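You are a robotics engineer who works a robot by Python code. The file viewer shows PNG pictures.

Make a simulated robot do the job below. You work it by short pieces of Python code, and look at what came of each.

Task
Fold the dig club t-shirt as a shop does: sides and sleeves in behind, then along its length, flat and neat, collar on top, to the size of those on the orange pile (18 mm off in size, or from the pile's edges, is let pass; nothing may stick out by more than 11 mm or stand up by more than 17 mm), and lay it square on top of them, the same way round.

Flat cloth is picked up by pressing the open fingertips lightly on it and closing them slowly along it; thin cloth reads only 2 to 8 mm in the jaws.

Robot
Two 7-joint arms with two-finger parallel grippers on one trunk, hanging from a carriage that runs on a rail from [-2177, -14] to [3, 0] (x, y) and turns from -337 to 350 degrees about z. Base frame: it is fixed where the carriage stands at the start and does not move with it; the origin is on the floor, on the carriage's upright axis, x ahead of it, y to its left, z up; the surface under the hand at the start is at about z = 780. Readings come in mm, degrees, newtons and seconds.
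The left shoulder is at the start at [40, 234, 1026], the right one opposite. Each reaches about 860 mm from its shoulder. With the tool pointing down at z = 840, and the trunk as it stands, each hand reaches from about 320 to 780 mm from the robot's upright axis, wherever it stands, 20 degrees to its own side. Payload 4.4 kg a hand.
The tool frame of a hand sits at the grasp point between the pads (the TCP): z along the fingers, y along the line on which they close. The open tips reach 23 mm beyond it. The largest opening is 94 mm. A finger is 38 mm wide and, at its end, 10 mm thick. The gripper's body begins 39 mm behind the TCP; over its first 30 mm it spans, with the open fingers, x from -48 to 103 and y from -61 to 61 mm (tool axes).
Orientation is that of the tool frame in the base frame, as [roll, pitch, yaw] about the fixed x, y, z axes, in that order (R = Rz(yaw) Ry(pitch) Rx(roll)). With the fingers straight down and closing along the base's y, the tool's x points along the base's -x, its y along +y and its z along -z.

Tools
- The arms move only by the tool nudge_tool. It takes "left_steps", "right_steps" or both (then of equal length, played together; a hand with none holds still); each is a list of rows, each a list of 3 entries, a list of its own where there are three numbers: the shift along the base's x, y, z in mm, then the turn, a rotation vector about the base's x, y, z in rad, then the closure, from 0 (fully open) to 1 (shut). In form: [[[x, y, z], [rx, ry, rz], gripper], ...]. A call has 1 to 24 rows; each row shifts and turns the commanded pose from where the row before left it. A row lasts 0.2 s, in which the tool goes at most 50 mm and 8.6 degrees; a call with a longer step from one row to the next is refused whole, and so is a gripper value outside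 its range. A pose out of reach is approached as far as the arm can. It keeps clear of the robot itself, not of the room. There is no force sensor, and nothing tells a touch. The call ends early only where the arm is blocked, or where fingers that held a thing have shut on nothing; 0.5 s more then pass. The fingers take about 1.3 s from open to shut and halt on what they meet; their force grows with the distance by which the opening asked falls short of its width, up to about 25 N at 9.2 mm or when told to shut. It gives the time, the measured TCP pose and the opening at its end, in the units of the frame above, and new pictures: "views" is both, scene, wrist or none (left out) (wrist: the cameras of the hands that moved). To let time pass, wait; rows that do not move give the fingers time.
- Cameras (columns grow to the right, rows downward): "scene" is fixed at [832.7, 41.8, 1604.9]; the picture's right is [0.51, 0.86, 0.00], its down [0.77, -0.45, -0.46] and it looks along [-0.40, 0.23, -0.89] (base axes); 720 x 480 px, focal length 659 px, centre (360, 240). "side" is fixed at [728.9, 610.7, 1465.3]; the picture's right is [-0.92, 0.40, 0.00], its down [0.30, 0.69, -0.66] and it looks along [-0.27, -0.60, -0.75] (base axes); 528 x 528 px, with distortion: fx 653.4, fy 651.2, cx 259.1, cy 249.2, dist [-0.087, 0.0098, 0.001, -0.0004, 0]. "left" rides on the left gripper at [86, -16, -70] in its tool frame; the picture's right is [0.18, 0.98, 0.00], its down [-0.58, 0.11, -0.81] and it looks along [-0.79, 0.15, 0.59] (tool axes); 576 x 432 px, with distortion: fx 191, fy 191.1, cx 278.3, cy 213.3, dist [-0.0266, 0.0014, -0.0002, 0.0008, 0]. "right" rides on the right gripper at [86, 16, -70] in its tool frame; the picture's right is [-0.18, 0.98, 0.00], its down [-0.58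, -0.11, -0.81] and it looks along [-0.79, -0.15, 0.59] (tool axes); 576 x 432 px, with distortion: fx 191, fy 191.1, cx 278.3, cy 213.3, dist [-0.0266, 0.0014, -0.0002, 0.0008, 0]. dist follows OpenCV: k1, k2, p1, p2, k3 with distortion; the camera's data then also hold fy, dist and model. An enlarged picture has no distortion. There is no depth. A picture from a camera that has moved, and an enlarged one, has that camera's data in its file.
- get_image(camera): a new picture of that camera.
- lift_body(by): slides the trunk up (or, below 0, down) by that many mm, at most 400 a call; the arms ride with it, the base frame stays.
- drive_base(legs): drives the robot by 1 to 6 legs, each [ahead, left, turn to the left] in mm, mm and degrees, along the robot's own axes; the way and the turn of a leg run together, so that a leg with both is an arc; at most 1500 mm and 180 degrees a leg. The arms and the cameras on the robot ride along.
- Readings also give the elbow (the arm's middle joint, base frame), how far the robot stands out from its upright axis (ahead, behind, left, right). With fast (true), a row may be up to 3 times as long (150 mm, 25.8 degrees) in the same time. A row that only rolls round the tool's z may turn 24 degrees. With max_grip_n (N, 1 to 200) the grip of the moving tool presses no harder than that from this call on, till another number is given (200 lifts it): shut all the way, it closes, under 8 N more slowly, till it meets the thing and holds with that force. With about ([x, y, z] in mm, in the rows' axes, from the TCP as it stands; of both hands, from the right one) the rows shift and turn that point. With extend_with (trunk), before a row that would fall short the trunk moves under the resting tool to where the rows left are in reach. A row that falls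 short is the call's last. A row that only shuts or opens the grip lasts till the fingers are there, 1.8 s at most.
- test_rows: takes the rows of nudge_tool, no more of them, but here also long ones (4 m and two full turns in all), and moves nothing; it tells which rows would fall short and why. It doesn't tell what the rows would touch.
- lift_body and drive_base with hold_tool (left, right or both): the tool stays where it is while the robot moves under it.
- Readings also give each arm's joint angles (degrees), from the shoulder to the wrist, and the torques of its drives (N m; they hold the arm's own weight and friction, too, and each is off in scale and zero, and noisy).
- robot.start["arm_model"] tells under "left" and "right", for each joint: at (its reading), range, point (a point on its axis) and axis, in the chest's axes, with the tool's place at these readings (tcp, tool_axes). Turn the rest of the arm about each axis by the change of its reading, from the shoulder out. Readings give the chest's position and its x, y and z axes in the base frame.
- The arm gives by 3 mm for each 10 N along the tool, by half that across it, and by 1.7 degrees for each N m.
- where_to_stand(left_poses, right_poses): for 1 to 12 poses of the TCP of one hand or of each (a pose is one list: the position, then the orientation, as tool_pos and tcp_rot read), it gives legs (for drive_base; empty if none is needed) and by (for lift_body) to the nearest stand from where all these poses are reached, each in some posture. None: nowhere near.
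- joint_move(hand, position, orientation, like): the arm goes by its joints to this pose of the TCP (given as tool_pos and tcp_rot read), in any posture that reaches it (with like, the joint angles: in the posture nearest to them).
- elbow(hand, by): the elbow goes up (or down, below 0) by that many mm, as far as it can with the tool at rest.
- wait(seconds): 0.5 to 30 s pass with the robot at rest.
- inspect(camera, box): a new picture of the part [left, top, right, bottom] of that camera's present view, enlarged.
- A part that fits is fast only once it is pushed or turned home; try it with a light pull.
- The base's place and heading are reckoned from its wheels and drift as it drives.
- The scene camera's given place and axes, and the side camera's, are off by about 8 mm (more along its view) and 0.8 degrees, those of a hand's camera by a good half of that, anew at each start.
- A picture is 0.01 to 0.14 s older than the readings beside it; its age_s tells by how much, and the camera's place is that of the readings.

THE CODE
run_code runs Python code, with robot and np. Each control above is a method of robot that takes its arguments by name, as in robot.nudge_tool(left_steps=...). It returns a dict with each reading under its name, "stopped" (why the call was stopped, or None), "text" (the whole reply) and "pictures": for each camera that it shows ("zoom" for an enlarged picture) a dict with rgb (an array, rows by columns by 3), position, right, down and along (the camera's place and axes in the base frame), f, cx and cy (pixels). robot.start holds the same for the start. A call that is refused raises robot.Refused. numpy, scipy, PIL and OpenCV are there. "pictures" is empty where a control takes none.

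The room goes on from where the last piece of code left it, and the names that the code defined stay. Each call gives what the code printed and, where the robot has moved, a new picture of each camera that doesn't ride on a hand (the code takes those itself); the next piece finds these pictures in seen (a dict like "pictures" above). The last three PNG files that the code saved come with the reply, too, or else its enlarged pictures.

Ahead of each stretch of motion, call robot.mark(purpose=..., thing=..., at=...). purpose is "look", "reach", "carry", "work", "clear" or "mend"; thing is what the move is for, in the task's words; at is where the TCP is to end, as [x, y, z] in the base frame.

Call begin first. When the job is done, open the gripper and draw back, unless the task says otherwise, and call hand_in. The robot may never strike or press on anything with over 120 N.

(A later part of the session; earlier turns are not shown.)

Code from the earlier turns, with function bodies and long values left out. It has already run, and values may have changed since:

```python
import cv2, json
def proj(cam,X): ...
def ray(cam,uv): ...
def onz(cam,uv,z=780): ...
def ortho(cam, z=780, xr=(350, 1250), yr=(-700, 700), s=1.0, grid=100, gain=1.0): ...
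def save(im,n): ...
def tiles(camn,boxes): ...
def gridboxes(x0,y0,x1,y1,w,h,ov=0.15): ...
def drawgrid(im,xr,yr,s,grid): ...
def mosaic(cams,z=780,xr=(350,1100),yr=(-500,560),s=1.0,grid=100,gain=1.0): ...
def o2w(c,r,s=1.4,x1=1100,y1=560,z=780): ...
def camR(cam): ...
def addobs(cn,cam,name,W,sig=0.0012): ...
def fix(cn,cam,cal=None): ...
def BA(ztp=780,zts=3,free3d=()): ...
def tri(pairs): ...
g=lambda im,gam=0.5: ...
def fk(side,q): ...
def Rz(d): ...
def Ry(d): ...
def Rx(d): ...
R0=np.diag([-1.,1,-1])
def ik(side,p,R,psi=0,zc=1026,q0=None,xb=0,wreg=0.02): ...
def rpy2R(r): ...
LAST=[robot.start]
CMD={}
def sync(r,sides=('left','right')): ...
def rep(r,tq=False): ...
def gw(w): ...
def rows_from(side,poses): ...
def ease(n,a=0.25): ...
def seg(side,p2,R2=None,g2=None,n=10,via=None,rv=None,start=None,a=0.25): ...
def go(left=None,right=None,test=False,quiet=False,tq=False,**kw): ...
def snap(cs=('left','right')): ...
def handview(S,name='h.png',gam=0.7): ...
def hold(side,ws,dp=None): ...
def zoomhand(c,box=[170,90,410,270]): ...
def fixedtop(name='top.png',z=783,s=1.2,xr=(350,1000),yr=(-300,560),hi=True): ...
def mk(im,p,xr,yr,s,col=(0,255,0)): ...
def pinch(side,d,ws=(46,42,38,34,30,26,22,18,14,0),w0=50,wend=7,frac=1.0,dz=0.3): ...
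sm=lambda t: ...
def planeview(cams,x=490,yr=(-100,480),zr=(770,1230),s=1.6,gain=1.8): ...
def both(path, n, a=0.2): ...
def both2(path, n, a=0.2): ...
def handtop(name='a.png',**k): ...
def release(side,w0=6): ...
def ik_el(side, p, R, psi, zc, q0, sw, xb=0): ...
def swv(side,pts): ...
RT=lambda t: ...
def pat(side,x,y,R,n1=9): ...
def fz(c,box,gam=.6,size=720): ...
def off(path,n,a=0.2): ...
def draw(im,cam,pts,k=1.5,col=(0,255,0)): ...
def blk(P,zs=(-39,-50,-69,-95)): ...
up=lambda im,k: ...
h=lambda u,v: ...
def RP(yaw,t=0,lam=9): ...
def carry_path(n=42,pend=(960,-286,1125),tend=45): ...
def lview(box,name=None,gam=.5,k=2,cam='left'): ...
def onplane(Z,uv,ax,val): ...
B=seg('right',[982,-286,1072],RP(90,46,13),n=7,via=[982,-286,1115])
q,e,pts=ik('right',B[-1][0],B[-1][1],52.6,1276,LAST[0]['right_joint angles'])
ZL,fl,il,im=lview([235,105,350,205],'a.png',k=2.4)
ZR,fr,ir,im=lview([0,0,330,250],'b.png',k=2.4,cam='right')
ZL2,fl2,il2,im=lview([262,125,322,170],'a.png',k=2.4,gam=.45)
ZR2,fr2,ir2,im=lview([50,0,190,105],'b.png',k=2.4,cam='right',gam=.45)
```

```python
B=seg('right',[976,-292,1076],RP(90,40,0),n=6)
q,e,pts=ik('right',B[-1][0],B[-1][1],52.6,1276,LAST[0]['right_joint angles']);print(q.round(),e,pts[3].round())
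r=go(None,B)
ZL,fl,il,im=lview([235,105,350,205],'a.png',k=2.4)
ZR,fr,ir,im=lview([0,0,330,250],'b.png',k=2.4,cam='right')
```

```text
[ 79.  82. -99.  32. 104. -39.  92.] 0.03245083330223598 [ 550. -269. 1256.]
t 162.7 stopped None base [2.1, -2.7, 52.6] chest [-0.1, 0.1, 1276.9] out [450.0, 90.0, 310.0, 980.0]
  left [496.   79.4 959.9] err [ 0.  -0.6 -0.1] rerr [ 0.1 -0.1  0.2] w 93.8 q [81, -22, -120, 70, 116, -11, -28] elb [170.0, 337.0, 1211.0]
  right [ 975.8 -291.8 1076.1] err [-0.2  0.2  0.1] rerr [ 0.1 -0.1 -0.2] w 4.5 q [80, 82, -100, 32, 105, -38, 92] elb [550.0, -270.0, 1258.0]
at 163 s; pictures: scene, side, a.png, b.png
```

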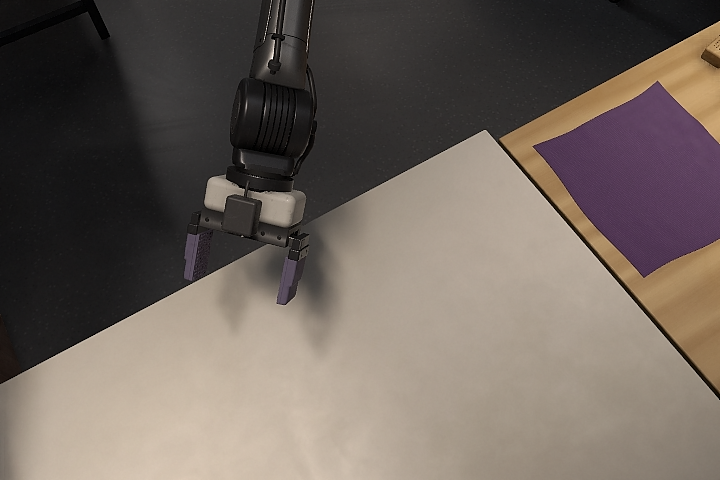

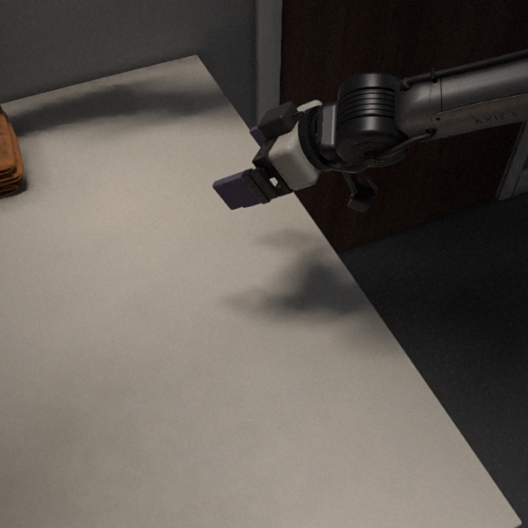

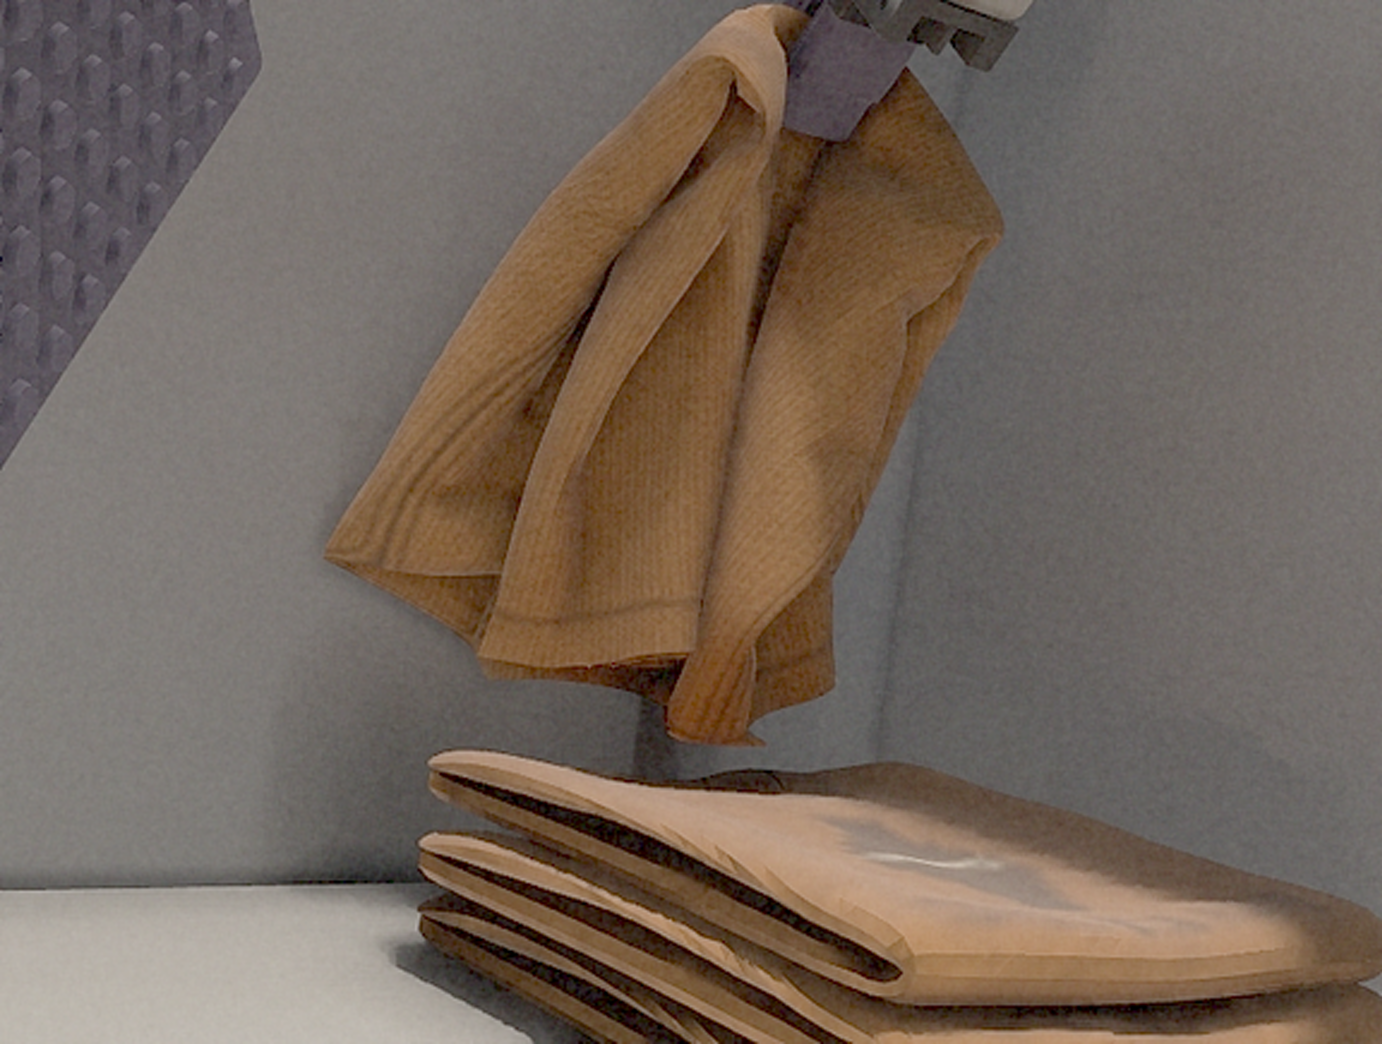

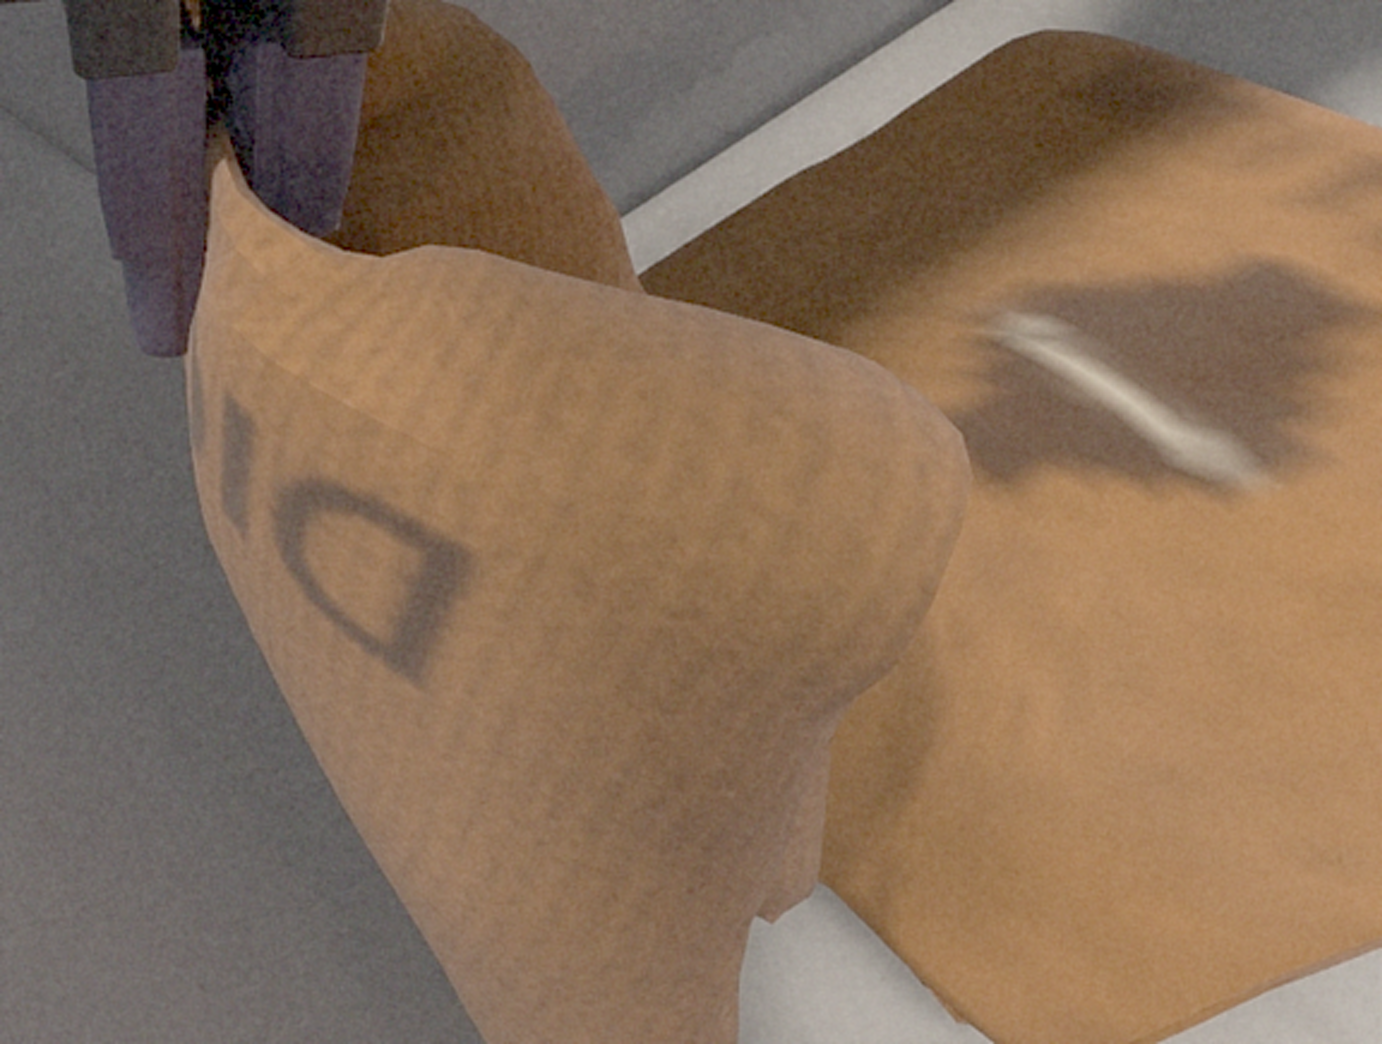

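```python
for uv in [(635,810),(850,853),(720,680),(900,440),(1040,200)]:
    print(uv,tri([(ZL2,fl2(*uv)),(ZR2,fr2(925,35))]))
print('mid crest',[ (uv,tri([(ZL2,fl2(*uv)),(ZR2,fr2(980,270))])) for uv in [(600,675),(670,660)]])
print('hemL now',tri([(ZL,fl(480,657)),(ZR,fr(770,920))]))
print('topL now',tri([(ZL,fl(735,65)),(ZR,fr(968,470))]))
for n,uv in dict(shL=(325,553),foot=(668,735),foot2=(765,744),hemR=(833,688),topR=(1003,232)).items():
    print(n,[onplane(ZL,fl(*uv),0,x).round().tolist() for x in (930,950,970,985,1000,1030,1060)])
```

```text
(635, 810) (array([ 956.32140506, -265.04615503,  851.83056288]), [7.9, 7.9])
(850, 853) (array([ 947.56604681, -280.16316172,  845.91299485]), [7.3, 7.3])
(720, 680) (array([ 952.85546009, -265.58615025,  869.30611193]), [0.7, 0.7])
(900, 440) (array([ 944.64482183, -267.36775524,  902.30881698]), [14.2, 14.2])
(1040, 200) (array([ 937.31769835, -265.98914201,  935.86847611]), [26.4, 26.4])
mid crest [((600, 675), (array([ 965.63688725, -252.10223518,  867.07764489]), [0.3, 0.3])), ((670, 660), (array([ 962.66615142, -255.80882326,  869.51333179]), [5.4, 5.4]))]
hemL now (array([1001.5814938 , -208.62361588,  861.1873675 ]), [0.1, 0.1])
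topL now (array([ 930.91819334, -222.26504418, 1057.73762899]), [1.2, 1.2])
shL [[930.0, -111.0, 895.0], [950.0, -121.0, 893.0], [970.0, -131.0, 892.0], [985.0, -139.0, 890.0], [1000.0, -146.0, 889.0], [1030.0, -161.0, 886.0], [1060.0, -176.0, 884.0]]
foot [[930.0, -235.0, 852.0], [950.0, -250.0, 848.0], [970.0, -265.0, 845.0], [985.0, -276.0, 842.0], [1000.0, -287.0, 840.0], [1030.0, -309.0, 835.0], [1060.0, -332.0, 830.0]]
foot2 [[930.0, -273.0, 850.0], [950.0, -290.0, 847.0], [970.0, -306.0, 843.0], [985.0, -318.0, 841.0], [1000.0, -330.0, 838.0], [1030.0, -355.0, 833.0], [1060.0, -379.0, 828.0]]
hemR [[930.0, -298.0, 868.0], [950.0, -315.0, 865.0], [970.0, -333.0, 862.0], [985.0, -346.0, 860.0], [1000.0, -359.0, 858.0], [1030.0, -385.0, 854.0], [1060.0, -410.0, 850.0]]
topR [[930.0, -349.0, 1026.0], [950.0, -368.0, 1029.0], [970.0, -388.0, 1032.0], [985.0, -402.0, 1035.0], [1000.0, -416.0, 1037.0], [1030.0, -445.0, 1042.0], [1060.0, -474.0, 1047.0]]
at 163 s; pictures: none, as the robot has not moved
```

```python
def RA(az,t=0,lam=3): return Rz(az)@RP(90,t,lam)
B=seg('right',[835,265,1068],RA(28,18,4),n=22,via=[880,-150,1170])
RLp2=Rz(-22)@Ry(-48)@R0
A=seg('left',[420,400,960],RLp2,n=14,via=[400,200,975]); A=A+[A[-1]]*8
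q=np.array(LAST[0]['right_joint angles'])
for i,(p,R,_) in enumerate(B):
    q,e,pts=ik('right',p,R,52.6,1276,q)
    if i%3==0: print(i,p.round(),q.round(),round(e,1),'elb',pts[3].round(),'wr',pts[5].round())
q=np.array(LAST[0]['left_joint angles'])
for i,(p,R,_) in enumerate(A[:14]):
    q,e,pts=ik('left',p,R,52.6,1276,q)
    if i%3==1: print(i,p.round(),q.round(),round(e,1),'elb',pts[3].round())
go(A,B,test=True)
```

```text
0 [ 973. -288. 1078.] [  82.   83. -101.   35.  102.  -39.   94.] 0.0 elb [ 548. -275. 1259.] wr [ 870. -289. 1203.]
3 [ 955. -256. 1095.] [ 87.  88. -99.  48.  88. -44. 104.] 0.0 elb [ 535. -300. 1269.] wr [ 856. -259. 1223.]
6 [ 927. -192. 1113.] [ 90.  89. -96.  62.  78. -54. 113.] 0.0 elb [ 529. -310. 1273.] wr [ 836. -198. 1247.]
9 [ 901. -112. 1121.] [ 92.  86. -95.  70.  74. -61. 119.] 0.0 elb [ 540. -291. 1275.] wr [ 819. -121. 1260.]
12 [ 878.  -17. 1118.] [ 92.  78. -95.  73.  74. -66. 124.] 0.0 elb [ 561. -246. 1277.] wr [ 805.  -28. 1262.]
15 [ 858.   94. 1104.] [ 91.  66. -96.  68.  75. -69. 127.] 0.0 elb [ 582. -167. 1276.] wr [ 795.   80. 1252.]
18 [ 842.  208. 1081.] [ 88.  49. -95.  53.  79. -70. 124.] 0.0 elb [ 582.  -58. 1265.] wr [ 788.  194. 1234.]
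21 [ 835.  265. 1068.] [ 86.  38. -94.  38.  81. -70. 118.] 0.0 elb [ 565.   12. 1254.] wr [ 786.  252. 1222.]
1 [482.  99. 962.] [  86.  -20. -124.   75.  116.   -6.  -23.] 0.0 elb [ 167.  351. 1234.]
4 [446. 167. 967.] [  97.  -16. -134.   86.  123.    6.  -18.] 0.0 elb [ 152.  379. 1294.]
7 [423. 249. 967.] [  98.   -8. -137.   90.  123.    7.  -18.] 0.0 elb [ 119.  422. 1307.]
10 [417. 341. 964.] [  93.    4. -131.   86.  119.   -2.  -21.] 0.0 elb [  65.  473. 1276.]
13 [420. 400. 960.] [  87.   10. -122.   79.  119.  -10.  -28.] 0.0 elb [  35.  492. 1242.]
max step [(np.float64(32.2), np.float64(2.2)), (np.float64(41.6), np.float64(1.9))]
every row is in reach
at 163 s; pictures: scene, side
```

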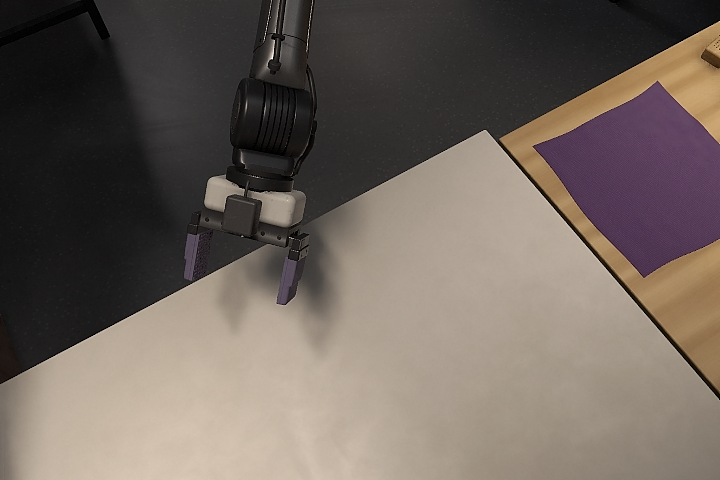

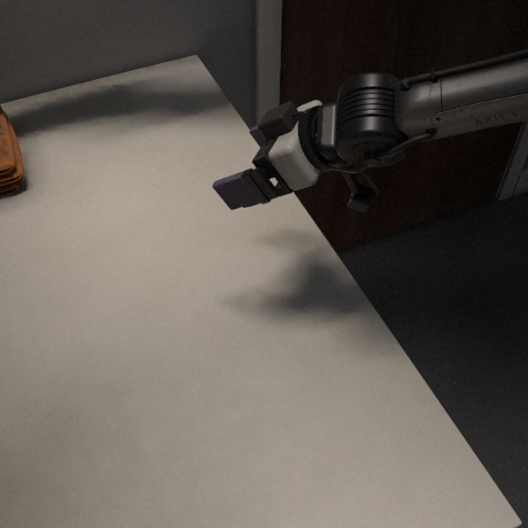

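```python
B=seg('right',[790,30,1062],RA(10,10,4),n=16,via=[870,-170,1165])
RLp2=Rz(-40)@Ry(-45)@R0
A=seg('left',[420,380,960],RLp2,n=14,via=[400,200,975]); A=A+[A[-1]]*2
t=robot.test_rows(left_steps=rows_from('left',A),right_steps=rows_from('right',B))['text']; print(t)
robot.mark(purpose='mend',thing='folded dig club t-shirt (hem bunched; back over the table to lay it flat)',at=[790,30,1062])
r=go(A,B)
ZL,fl,il,im=lview([215,95,365,225],'a.png',k=2.2)
save(np.hstack([fz('scene',[120,280,420,480]),fz('side',[0,60,260,420])]),'z.png')
```

```text
every row is in reach
t 167.0 stopped None base [2.1, -2.6, 52.6] chest [-0.1, -0.0, 1277.5] out [620.0, 90.0, 350.0, 660.0]
  left [419.7 379.6 960. ] err [-0.3 -0.4  0. ] rerr [-0.1  0.1 -0.1] w 93.8 q [77, 11, -104, 72, 118, -35, -52] elb [26.0, 486.0, 1185.0]
  right [ 789.9   29.6 1061.7] err [-0.1 -0.4 -0.3] rerr [-0.1  0.2 -0. ] w 4.5 q [89, 75, -98, 81, 81, -78, 141] elb [569.0, -224.0, 1271.0]
at 168 s; pictures: scene, side, a.png, z.png
```

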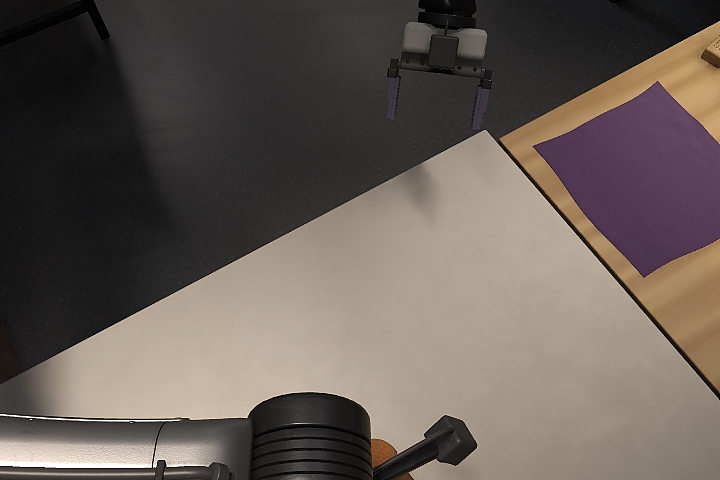

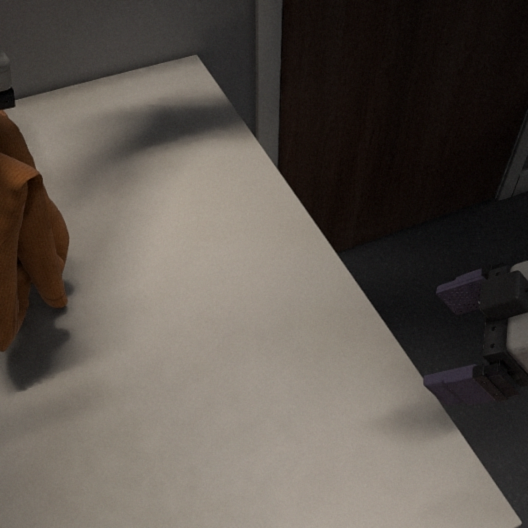

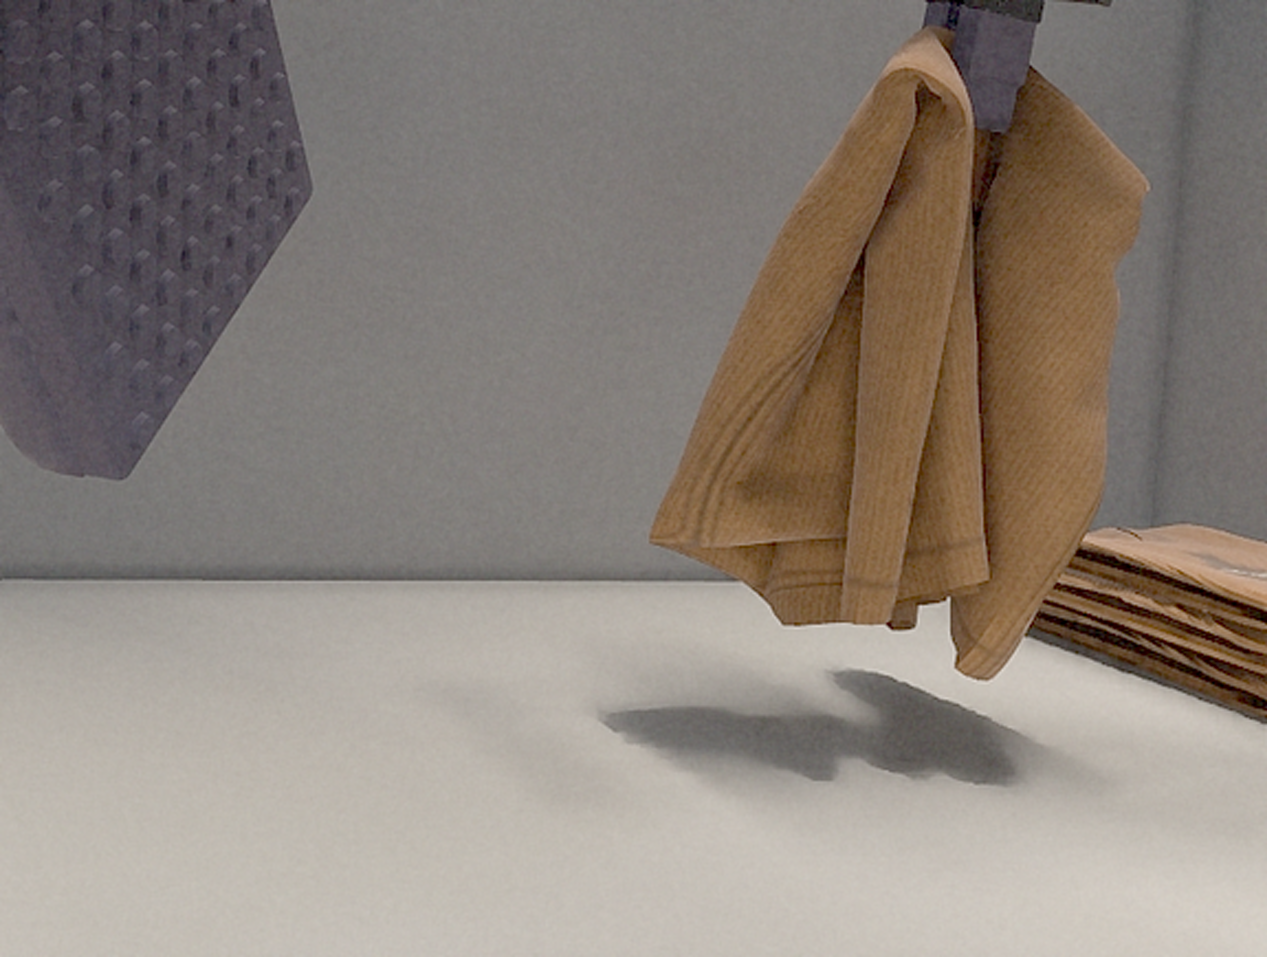

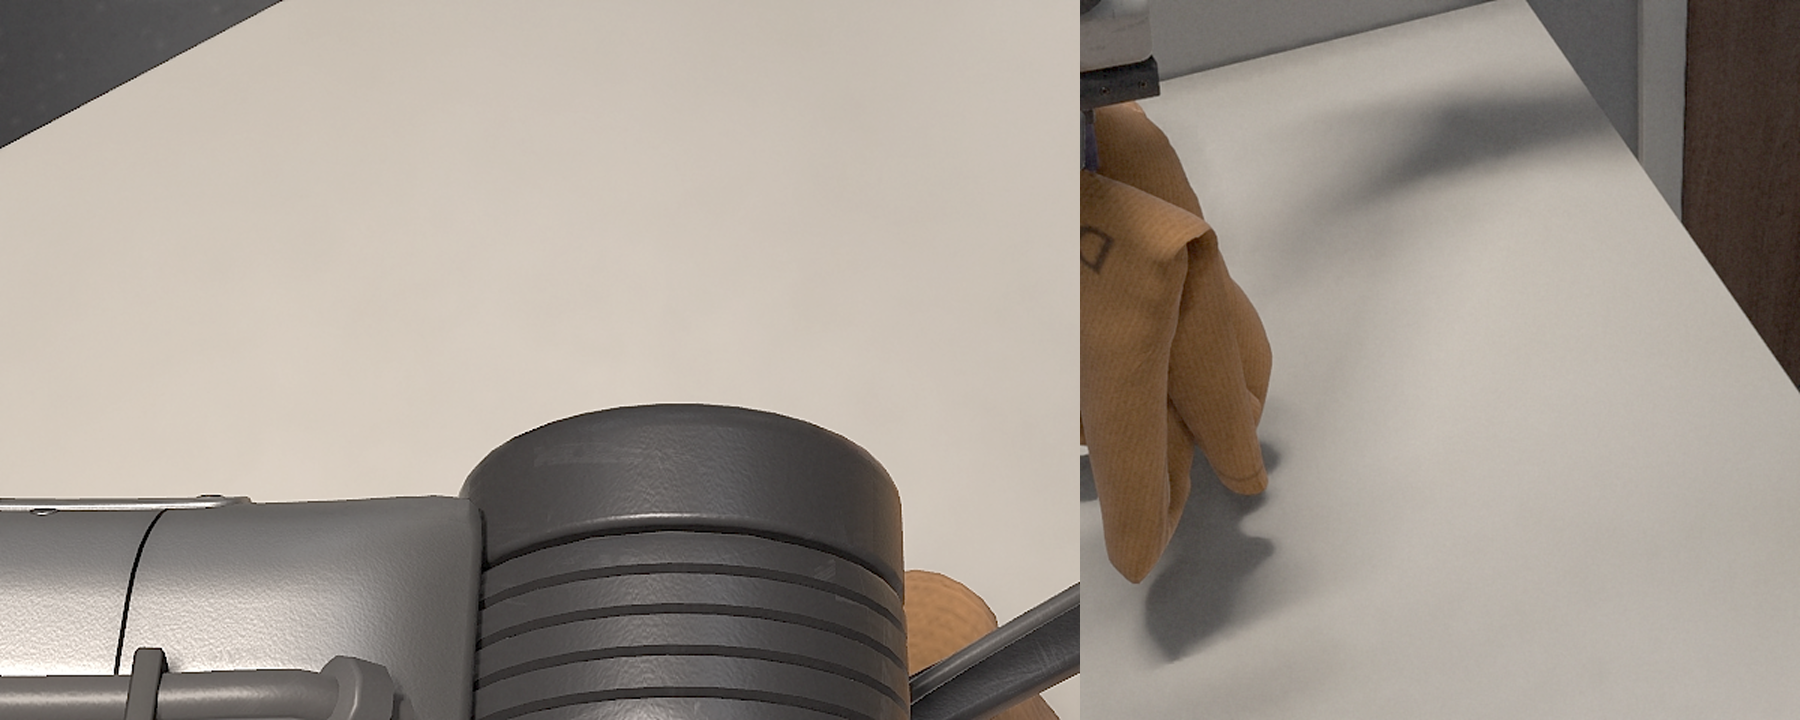

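```python
def fview(cam,box,name=None,gam=.45,k=2):
    z=robot.inspect(camera=cam,box=box)['pictures']['zoom']; Z=fix(cam,z)
    im=cv2.resize(g(z['rgb'],gam),None,fx=k,fy=k,interpolation=cv2.INTER_CUBIC)
    f=lambda u,v:((u+0.5)/k-0.5,(v+0.5)/k-0.5)
    inv=lambda P:(proj(Z,np.array(P,float))+0.5)*k-0.5
    if name: save(im,name)
    return Z,f,inv,im
ZS,fs,is_,ims=fview('side',[0,170,220,390],'b.png')
for n,uv in dict(hemL=(865,622),mid=(985,580),foot=(980,678),flap=(905,628),neck=(785,622),shL=(652,540),topR=(1148,187)).items():
    P=[onplane(ZL,fl(*uv),0,x) for x in (720,750,780,810,850)]
    print(n,[(p.round().tolist(),is_([p]).round().ravel().tolist()) for p in P])
```

```text
hemL [([720.0, 112.0, 846.0], [461.0, 637.0]), ([750.0, 87.0, 838.0], [326.0, 621.0]), ([780.0, 62.0, 830.0], [195.0, 607.0]), ([810.0, 37.0, 822.0], [69.0, 592.0]), ([850.0, 4.0, 811.0], [-93.0, 574.0])]
mid [([720.0, 58.0, 861.0], [397.0, 445.0]), ([750.0, 28.0, 854.0], [262.0, 420.0]), ([780.0, -1.0, 847.0], [132.0, 395.0]), ([810.0, -30.0, 839.0], [7.0, 371.0]), ([850.0, -69.0, 830.0], [-153.0, 341.0])]
foot [([720.0, 55.0, 826.0], [421.0, 524.0]), ([750.0, 26.0, 816.0], [293.0, 503.0]), ([780.0, -4.0, 806.0], [169.0, 484.0]), ([810.0, -33.0, 796.0], [51.0, 465.0]), ([850.0, -72.0, 783.0], [-100.0, 440.0])]
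flap [([720.0, 94.0, 844.0], [444.0, 588.0]), ([750.0, 67.0, 836.0], [310.0, 570.0]), ([780.0, 41.0, 827.0], [181.0, 553.0]), ([810.0, 15.0, 819.0], [57.0, 536.0]), ([850.0, -21.0, 808.0], [-102.0, 515.0])]
neck [([720.0, 147.0, 847.0], [496.0, 741.0]), ([750.0, 124.0, 839.0], [359.0, 731.0]), ([780.0, 102.0, 830.0], [226.0, 722.0]), ([810.0, 80.0, 822.0], [97.0, 713.0]), ([850.0, 50.0, 811.0], [-69.0, 701.0])]
shL [([720.0, 203.0, 873.0], [540.0, 865.0]), ([750.0, 185.0, 866.0], [394.0, 862.0]), ([780.0, 167.0, 860.0], [252.0, 860.0]), ([810.0, 149.0, 854.0], [113.0, 858.0]), ([850.0, 124.0, 846.0], [-68.0, 855.0])]
topR [([720.0, -11.0, 1018.0], [189.0, -201.0]), ([750.0, -46.0, 1023.0], [26.0, -271.0]), ([780.0, -80.0, 1028.0], [-133.0, -338.0]), ([810.0, -115.0, 1033.0], [-289.0, -404.0]), ([850.0, -161.0, 1039.0], [-490.0, -490.0])]
at 168 s; pictures: b.png
```

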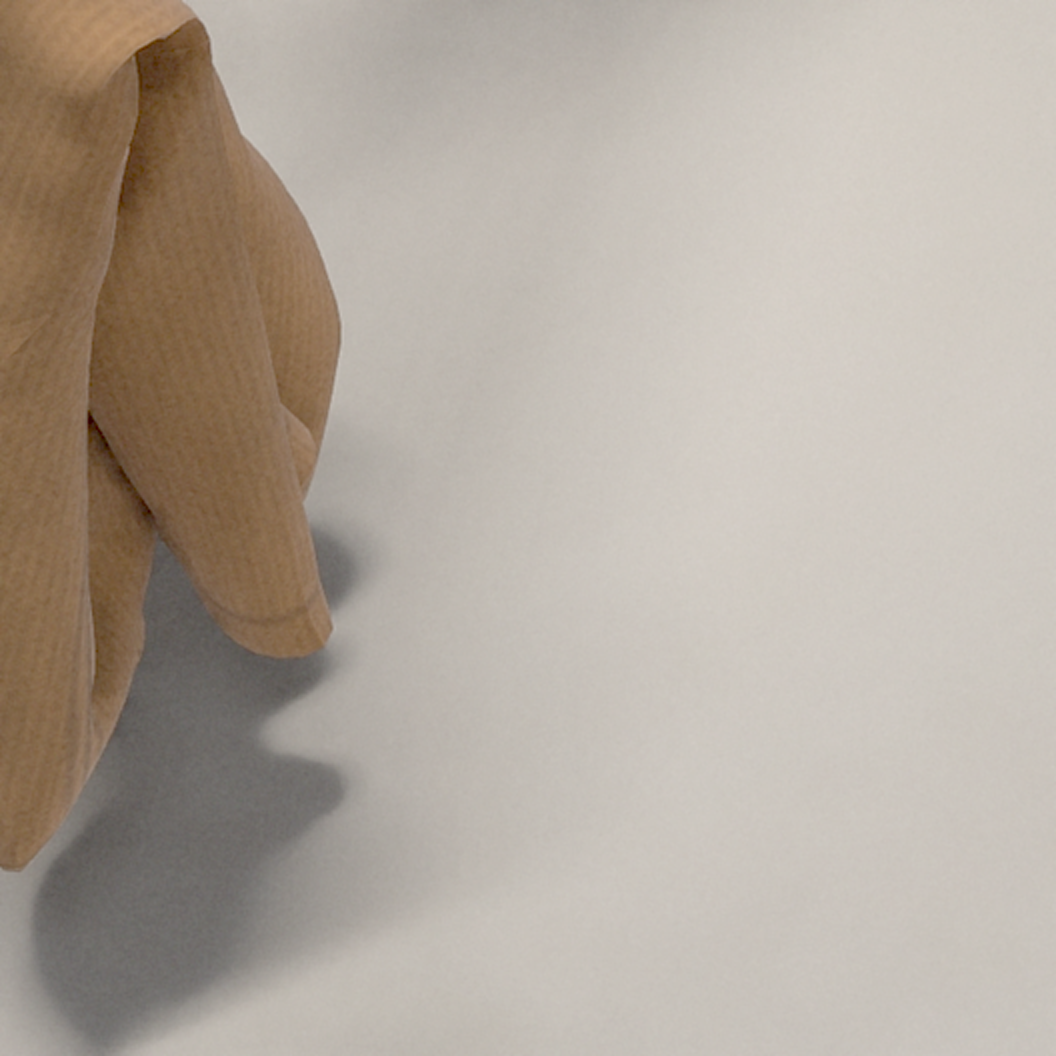

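```python
robot.mark(purpose='mend',thing='folded dig club t-shirt (draw the hem open on the table)',at=[805,185,1003])
B=seg('right',[805,185,1003],RA(18,10,4),n=16,via=[790,40,1000])
print([np.round(b[0]).tolist() for b in B])
r=go(None,B)
ZL,fl,il,im=lview([195,65,355,205],'a.png',k=2.2)
ZS,fs,is_,ims=fview('side',[0,200,300,500],'b.png')
```

```text
[[790.0, 30.0, 1059.0], [790.0, 32.0, 1055.0], [790.0, 34.0, 1048.0], [791.0, 39.0, 1040.0], [791.0, 45.0, 1033.0], [792.0, 53.0, 1027.0], [793.0, 63.0, 1021.0], [794.0, 74.0, 1016.0], [795.0, 86.0, 1012.0], [796.0, 100.0, 1009.0], [798.0, 116.0, 1006.0], [800.0, 133.0, 1004.0], [802.0, 152.0, 1003.0], [803.0, 168.0, 1003.0], [804.0, 179.0, 1003.0], [805.0, 185.0, 1003.0]]
t 171.8 stopped None base [2.1, -2.7, 52.6] chest [-0.1, 0.1, 1278.7] out [720.0, 90.0, 350.0, 580.0]
  left [419.7 379.7 960.2] err [-0.3 -0.3  0.2] rerr [-0.1  0.1 -0.2] w 93.8 q [77, 11, -104, 72, 118, -35, -52] elb [27.0, 486.0, 1186.0]
  right [ 804.4  185.1 1003.1] err [-0.6  0.1  0.1] rerr [-0.2  0.1 -0. ] w 4.5 q [82, 50, -97, 56, 83, -72, 133] elb [581.0, -65.0, 1239.0]
at 173 s; pictures: scene, side, a.png, b.png
```

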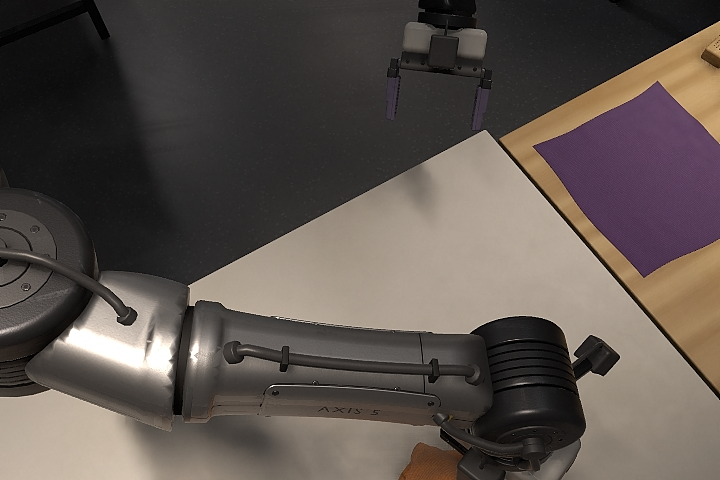

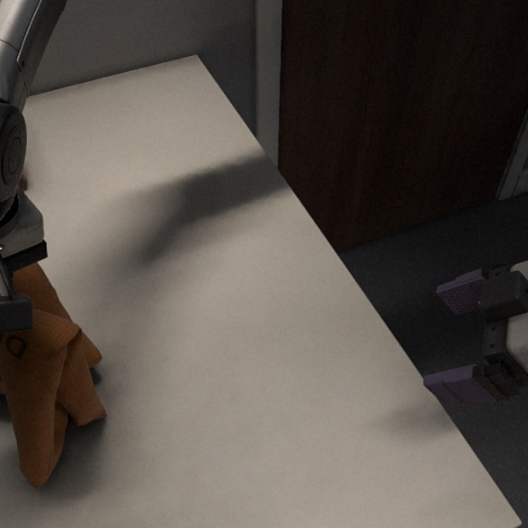

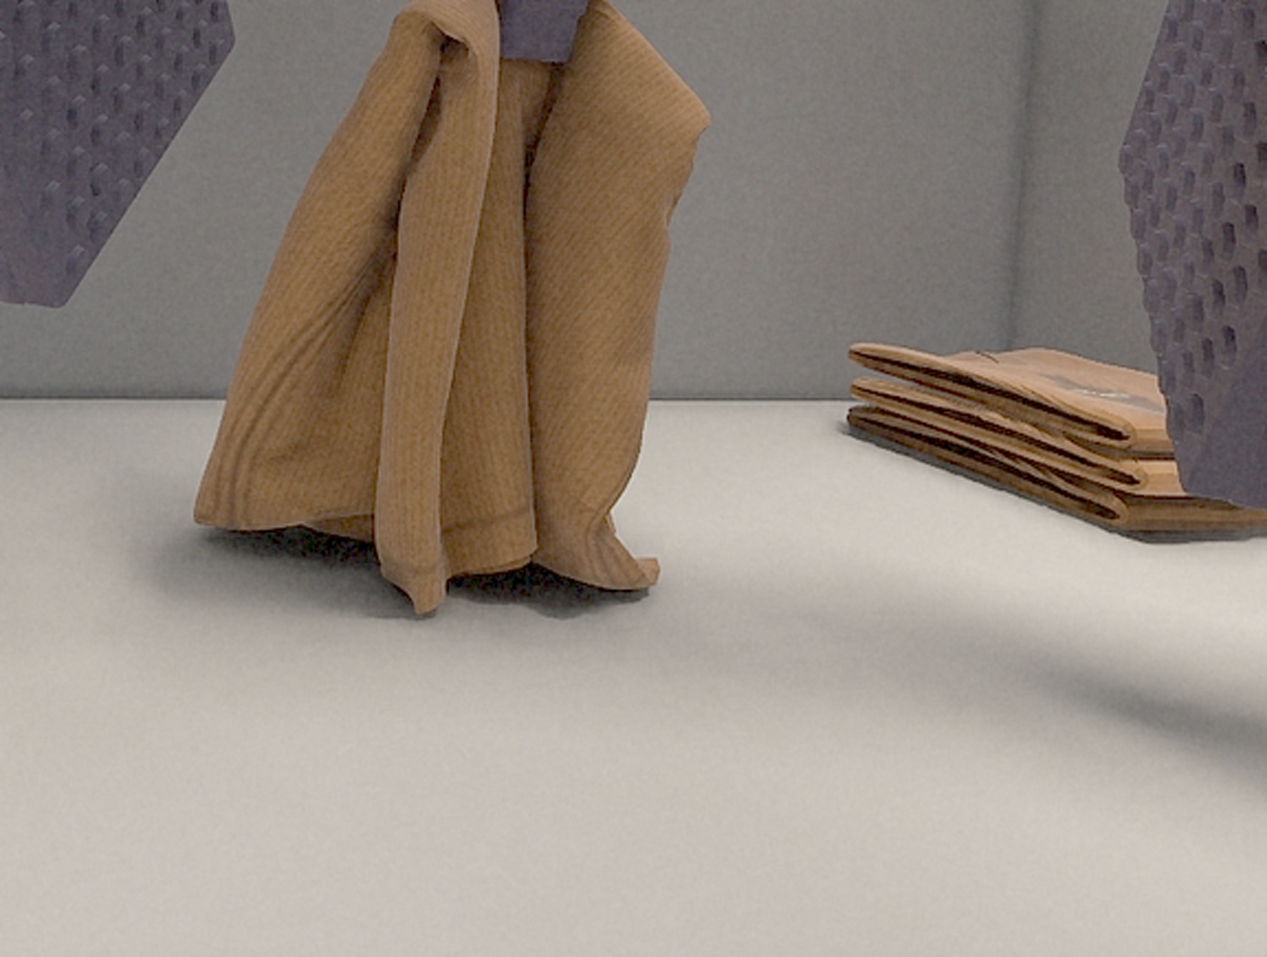

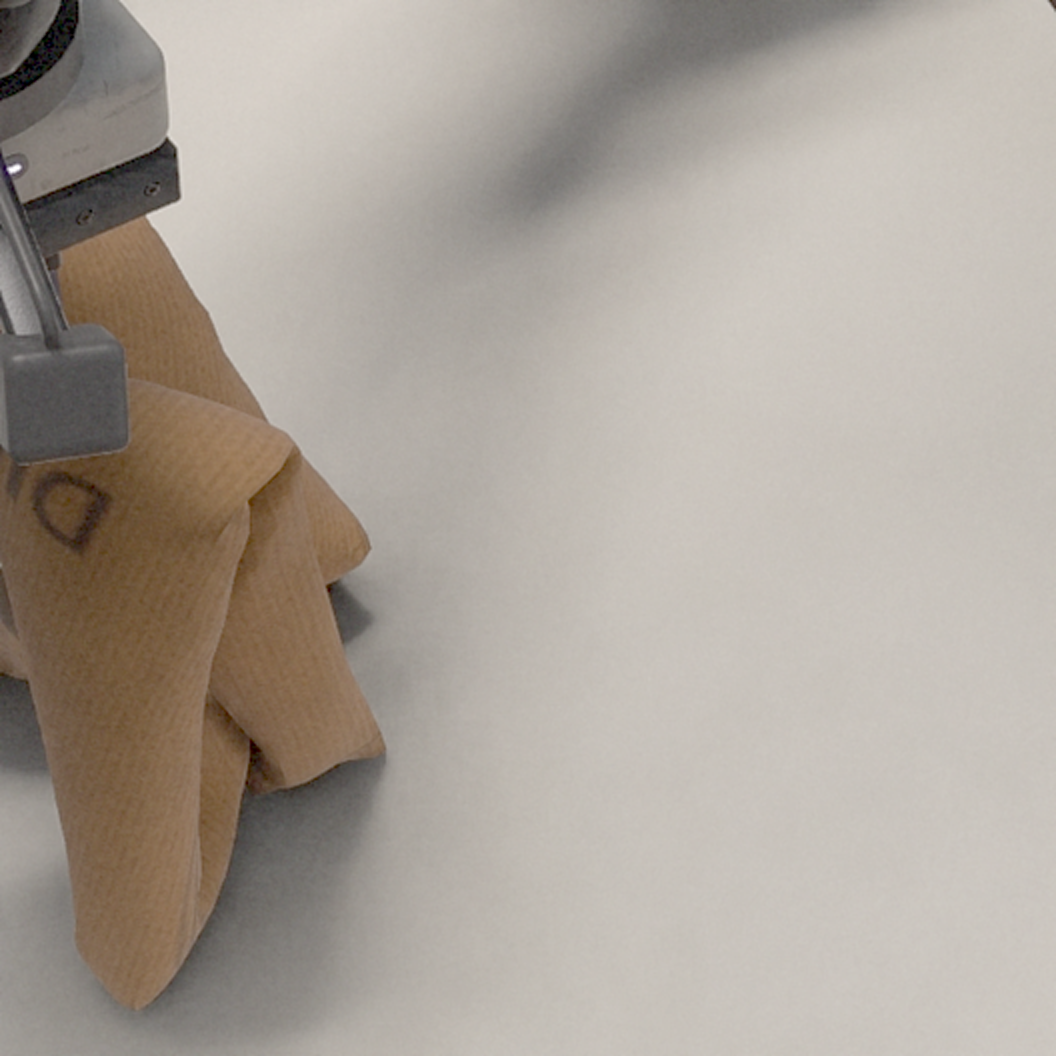

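```python
robot.mark(purpose='mend',thing='folded dig club t-shirt (lay it flat on the table)',at=[670,135,945])
B=seg('right',[670,135,945],RA(20,12,4),n=14,via=[735,160,995])
r=go(None,B)
ZL,fl,il,im=lview([195,55,375,200],'a.png',k=2.2)
ZS,fs,is_,ims=fview('side',[0,200,300,500],'b.png')
```

```text
t 175.7 stopped None base [2.1, -2.7, 52.6] chest [-0.1, 0.0, 1276.7] out [620.0, 90.0, 350.0, 630.0]
  left [419.7 379.6 960.1] err [-0.3 -0.4  0.1] rerr [-0.1  0.1 -0.1] w 93.8 q [77, 11, -104, 72, 118, -35, -52] elb [26.0, 486.0, 1185.0]
  right [669.7 133.5 944.8] err [-0.3 -1.5 -0.2] rerr [-0.1  0.2  0.1] w 4.5 q [78, 65, -103, 95, 69, -67, 161] elb [580.0, -162.0, 1232.0]
at 176 s; pictures: scene, side, a.png, b.png
```

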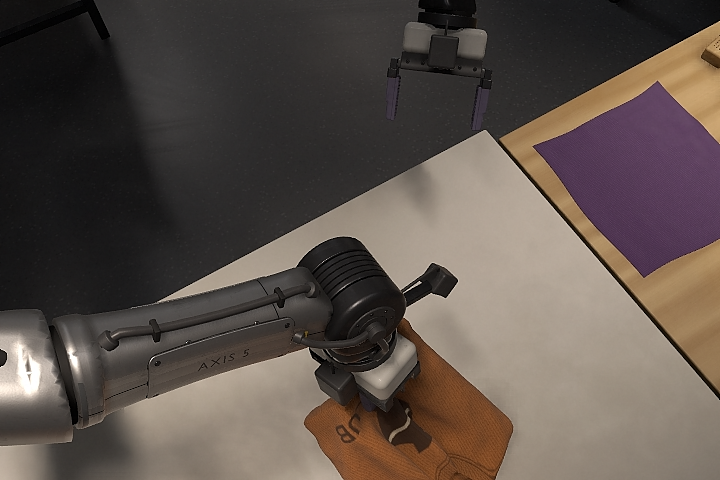

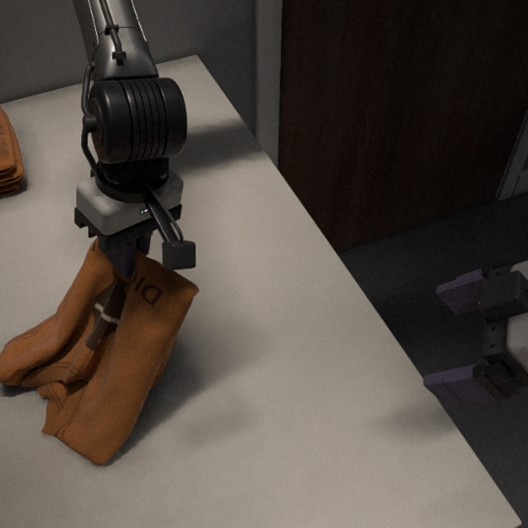

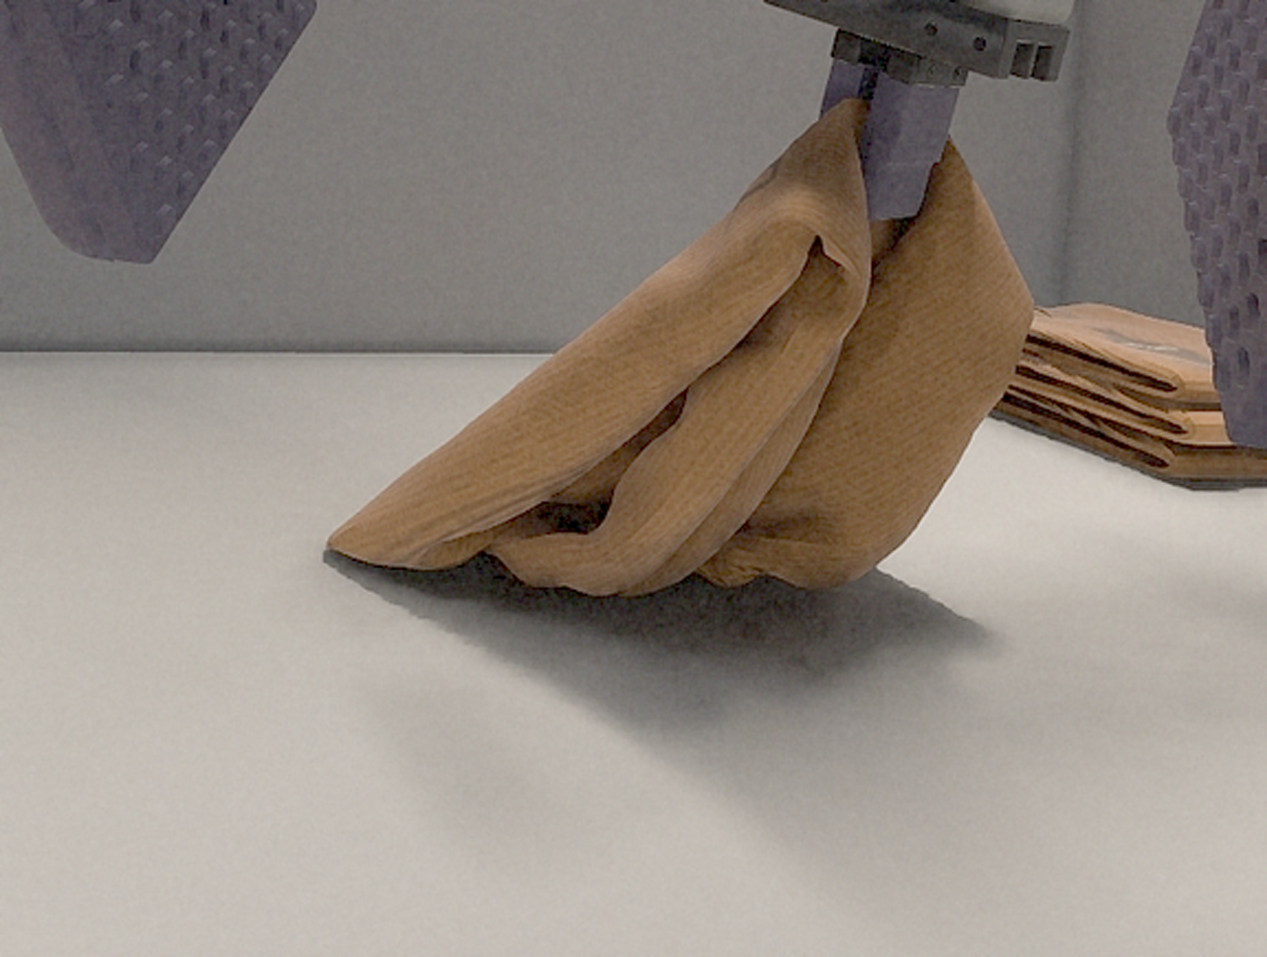

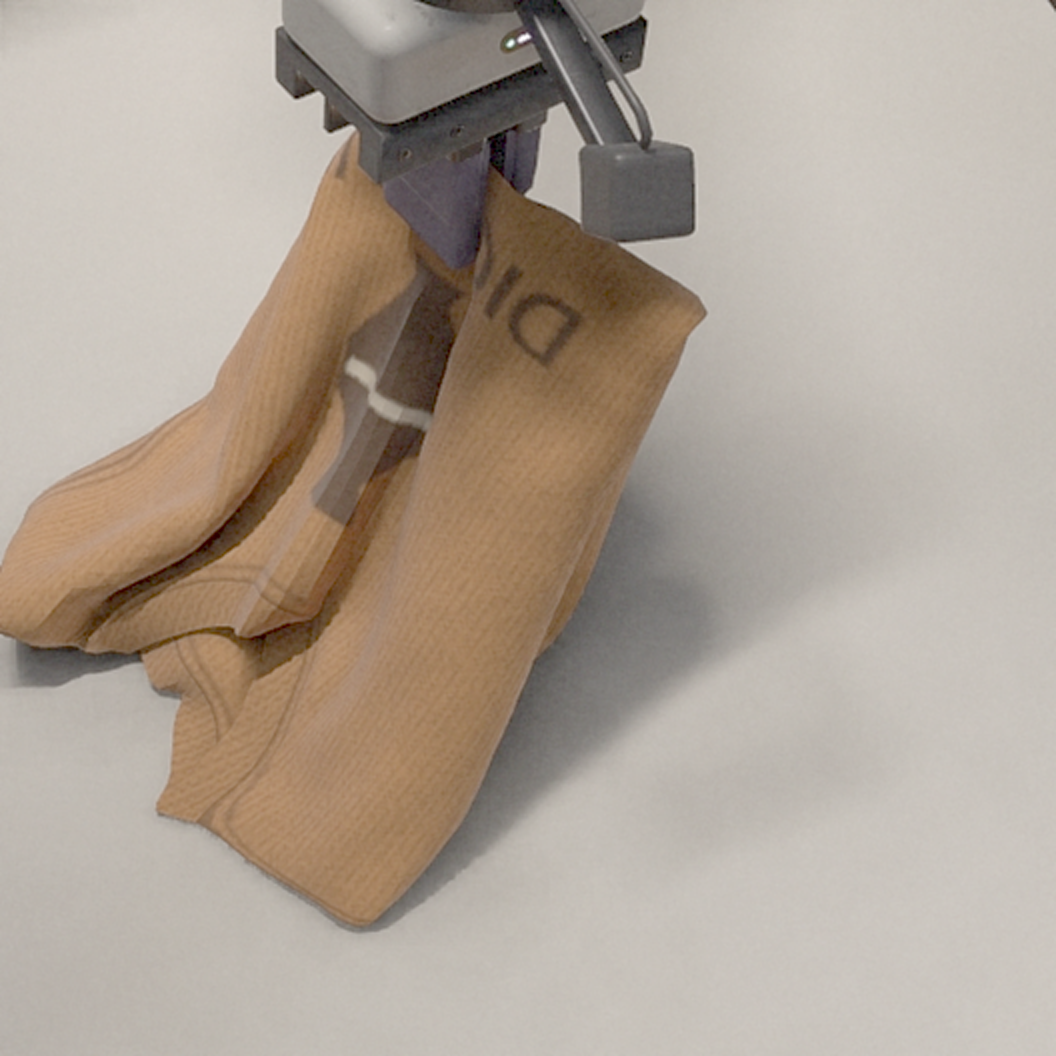

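```python
B=seg('right',[505,75,813],RA(20,42,2),n=18,via=[545,90,850])
for psi,zc in ((52.6,1276),(22,1276),(22,1150),(10,1276)):
    q=np.array(LAST[0]['right_joint angles'])
    for k in np.linspace(0,1,6): q,e,pts=ik('right',*CMD['right'],52.6+(psi-52.6)*k,1276+(zc-1276)*k,q)
    print(psi,zc,q.round(),round(e,1),pts[3].round())
    for i,(p,R,_) in enumerate(B):
        q,e,pts=ik('right',p,R,psi,zc,q)
        if i%6==5: print('  ',i,p.round(),q.round(),round(e,1),'elb',pts[3].round())
```

```text
52.6 1276 [  78.   64. -103.   95.   69.  -67.  161.] 0.0 [ 580. -162. 1231.]
   5 [603. 111. 894.] [ 35.  65. -60. 109.  41. -76. 170.] 0.0 elb [ 542. -215. 1132.]
   11 [536.  87. 840.] [  1.  52. -34. 117.   9. -79. 170.] 0.0 elb [ 455. -259. 1032.]
   17 [505.  75. 813.] [-10.  43. -29. 117. -11. -75. 170.] 0.0 elb [ 393. -278.  993.]
22 1276 [  79.   17. -100.   61.   74.  -69.  142.] 0.0 [ 488. -142. 1198.]
   5 [603. 111. 894.] [  74.   25. -105.   83.   55.  -64.  164.] 0.0 elb [ 486. -194. 1174.]
   11 [536.  87. 840.] [ 50.  30. -86.  96.  20. -72. 170.] 0.0 elb [ 428. -252. 1060.]
   17 [505.  75. 813.] [ 36.  30. -77.  99.  -0. -72. 170.] 0.0 elb [ 374. -275. 1005.]
22 1150 [ 89.  20. -96.  69.  79. -79. 143.] 0.0 [ 498. -161. 1140.]
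   5 [603. 111. 894.] [  85.   29. -100.   93.   64.  -74.  163.] 0.0 elb [ 499. -215. 1117.]
   11 [536.  87. 840.] [ 62.  34. -84. 110.  32. -84. 170.] 0.0 elb [ 463. -263.  998.]
   17 [505.  75. 813.] [ 48.  35. -78. 115.  12. -86. 170.] 0.0 elb [ 425. -283.  939.]
10 1276 [ 77.  -5. -98.  38.  76. -68. 128.] 0.0 [ 424. -102. 1187.]
   5 [603. 111. 894.] [  74.    8. -105.   69.   59.  -61.  155.] 0.0 elb [ 437. -183. 1166.]
   11 [536.  87. 840.] [ 60.  16. -98.  86.  26. -65. 170.] 0.0 elb [ 405. -241. 1087.]
   17 [505.  75. 813.] [ 46.  19. -89.  90.   5. -67. 170.] 0.0 elb [ 354. -268. 1023.]
at 176 s; pictures: none, as the robot has not moved
```

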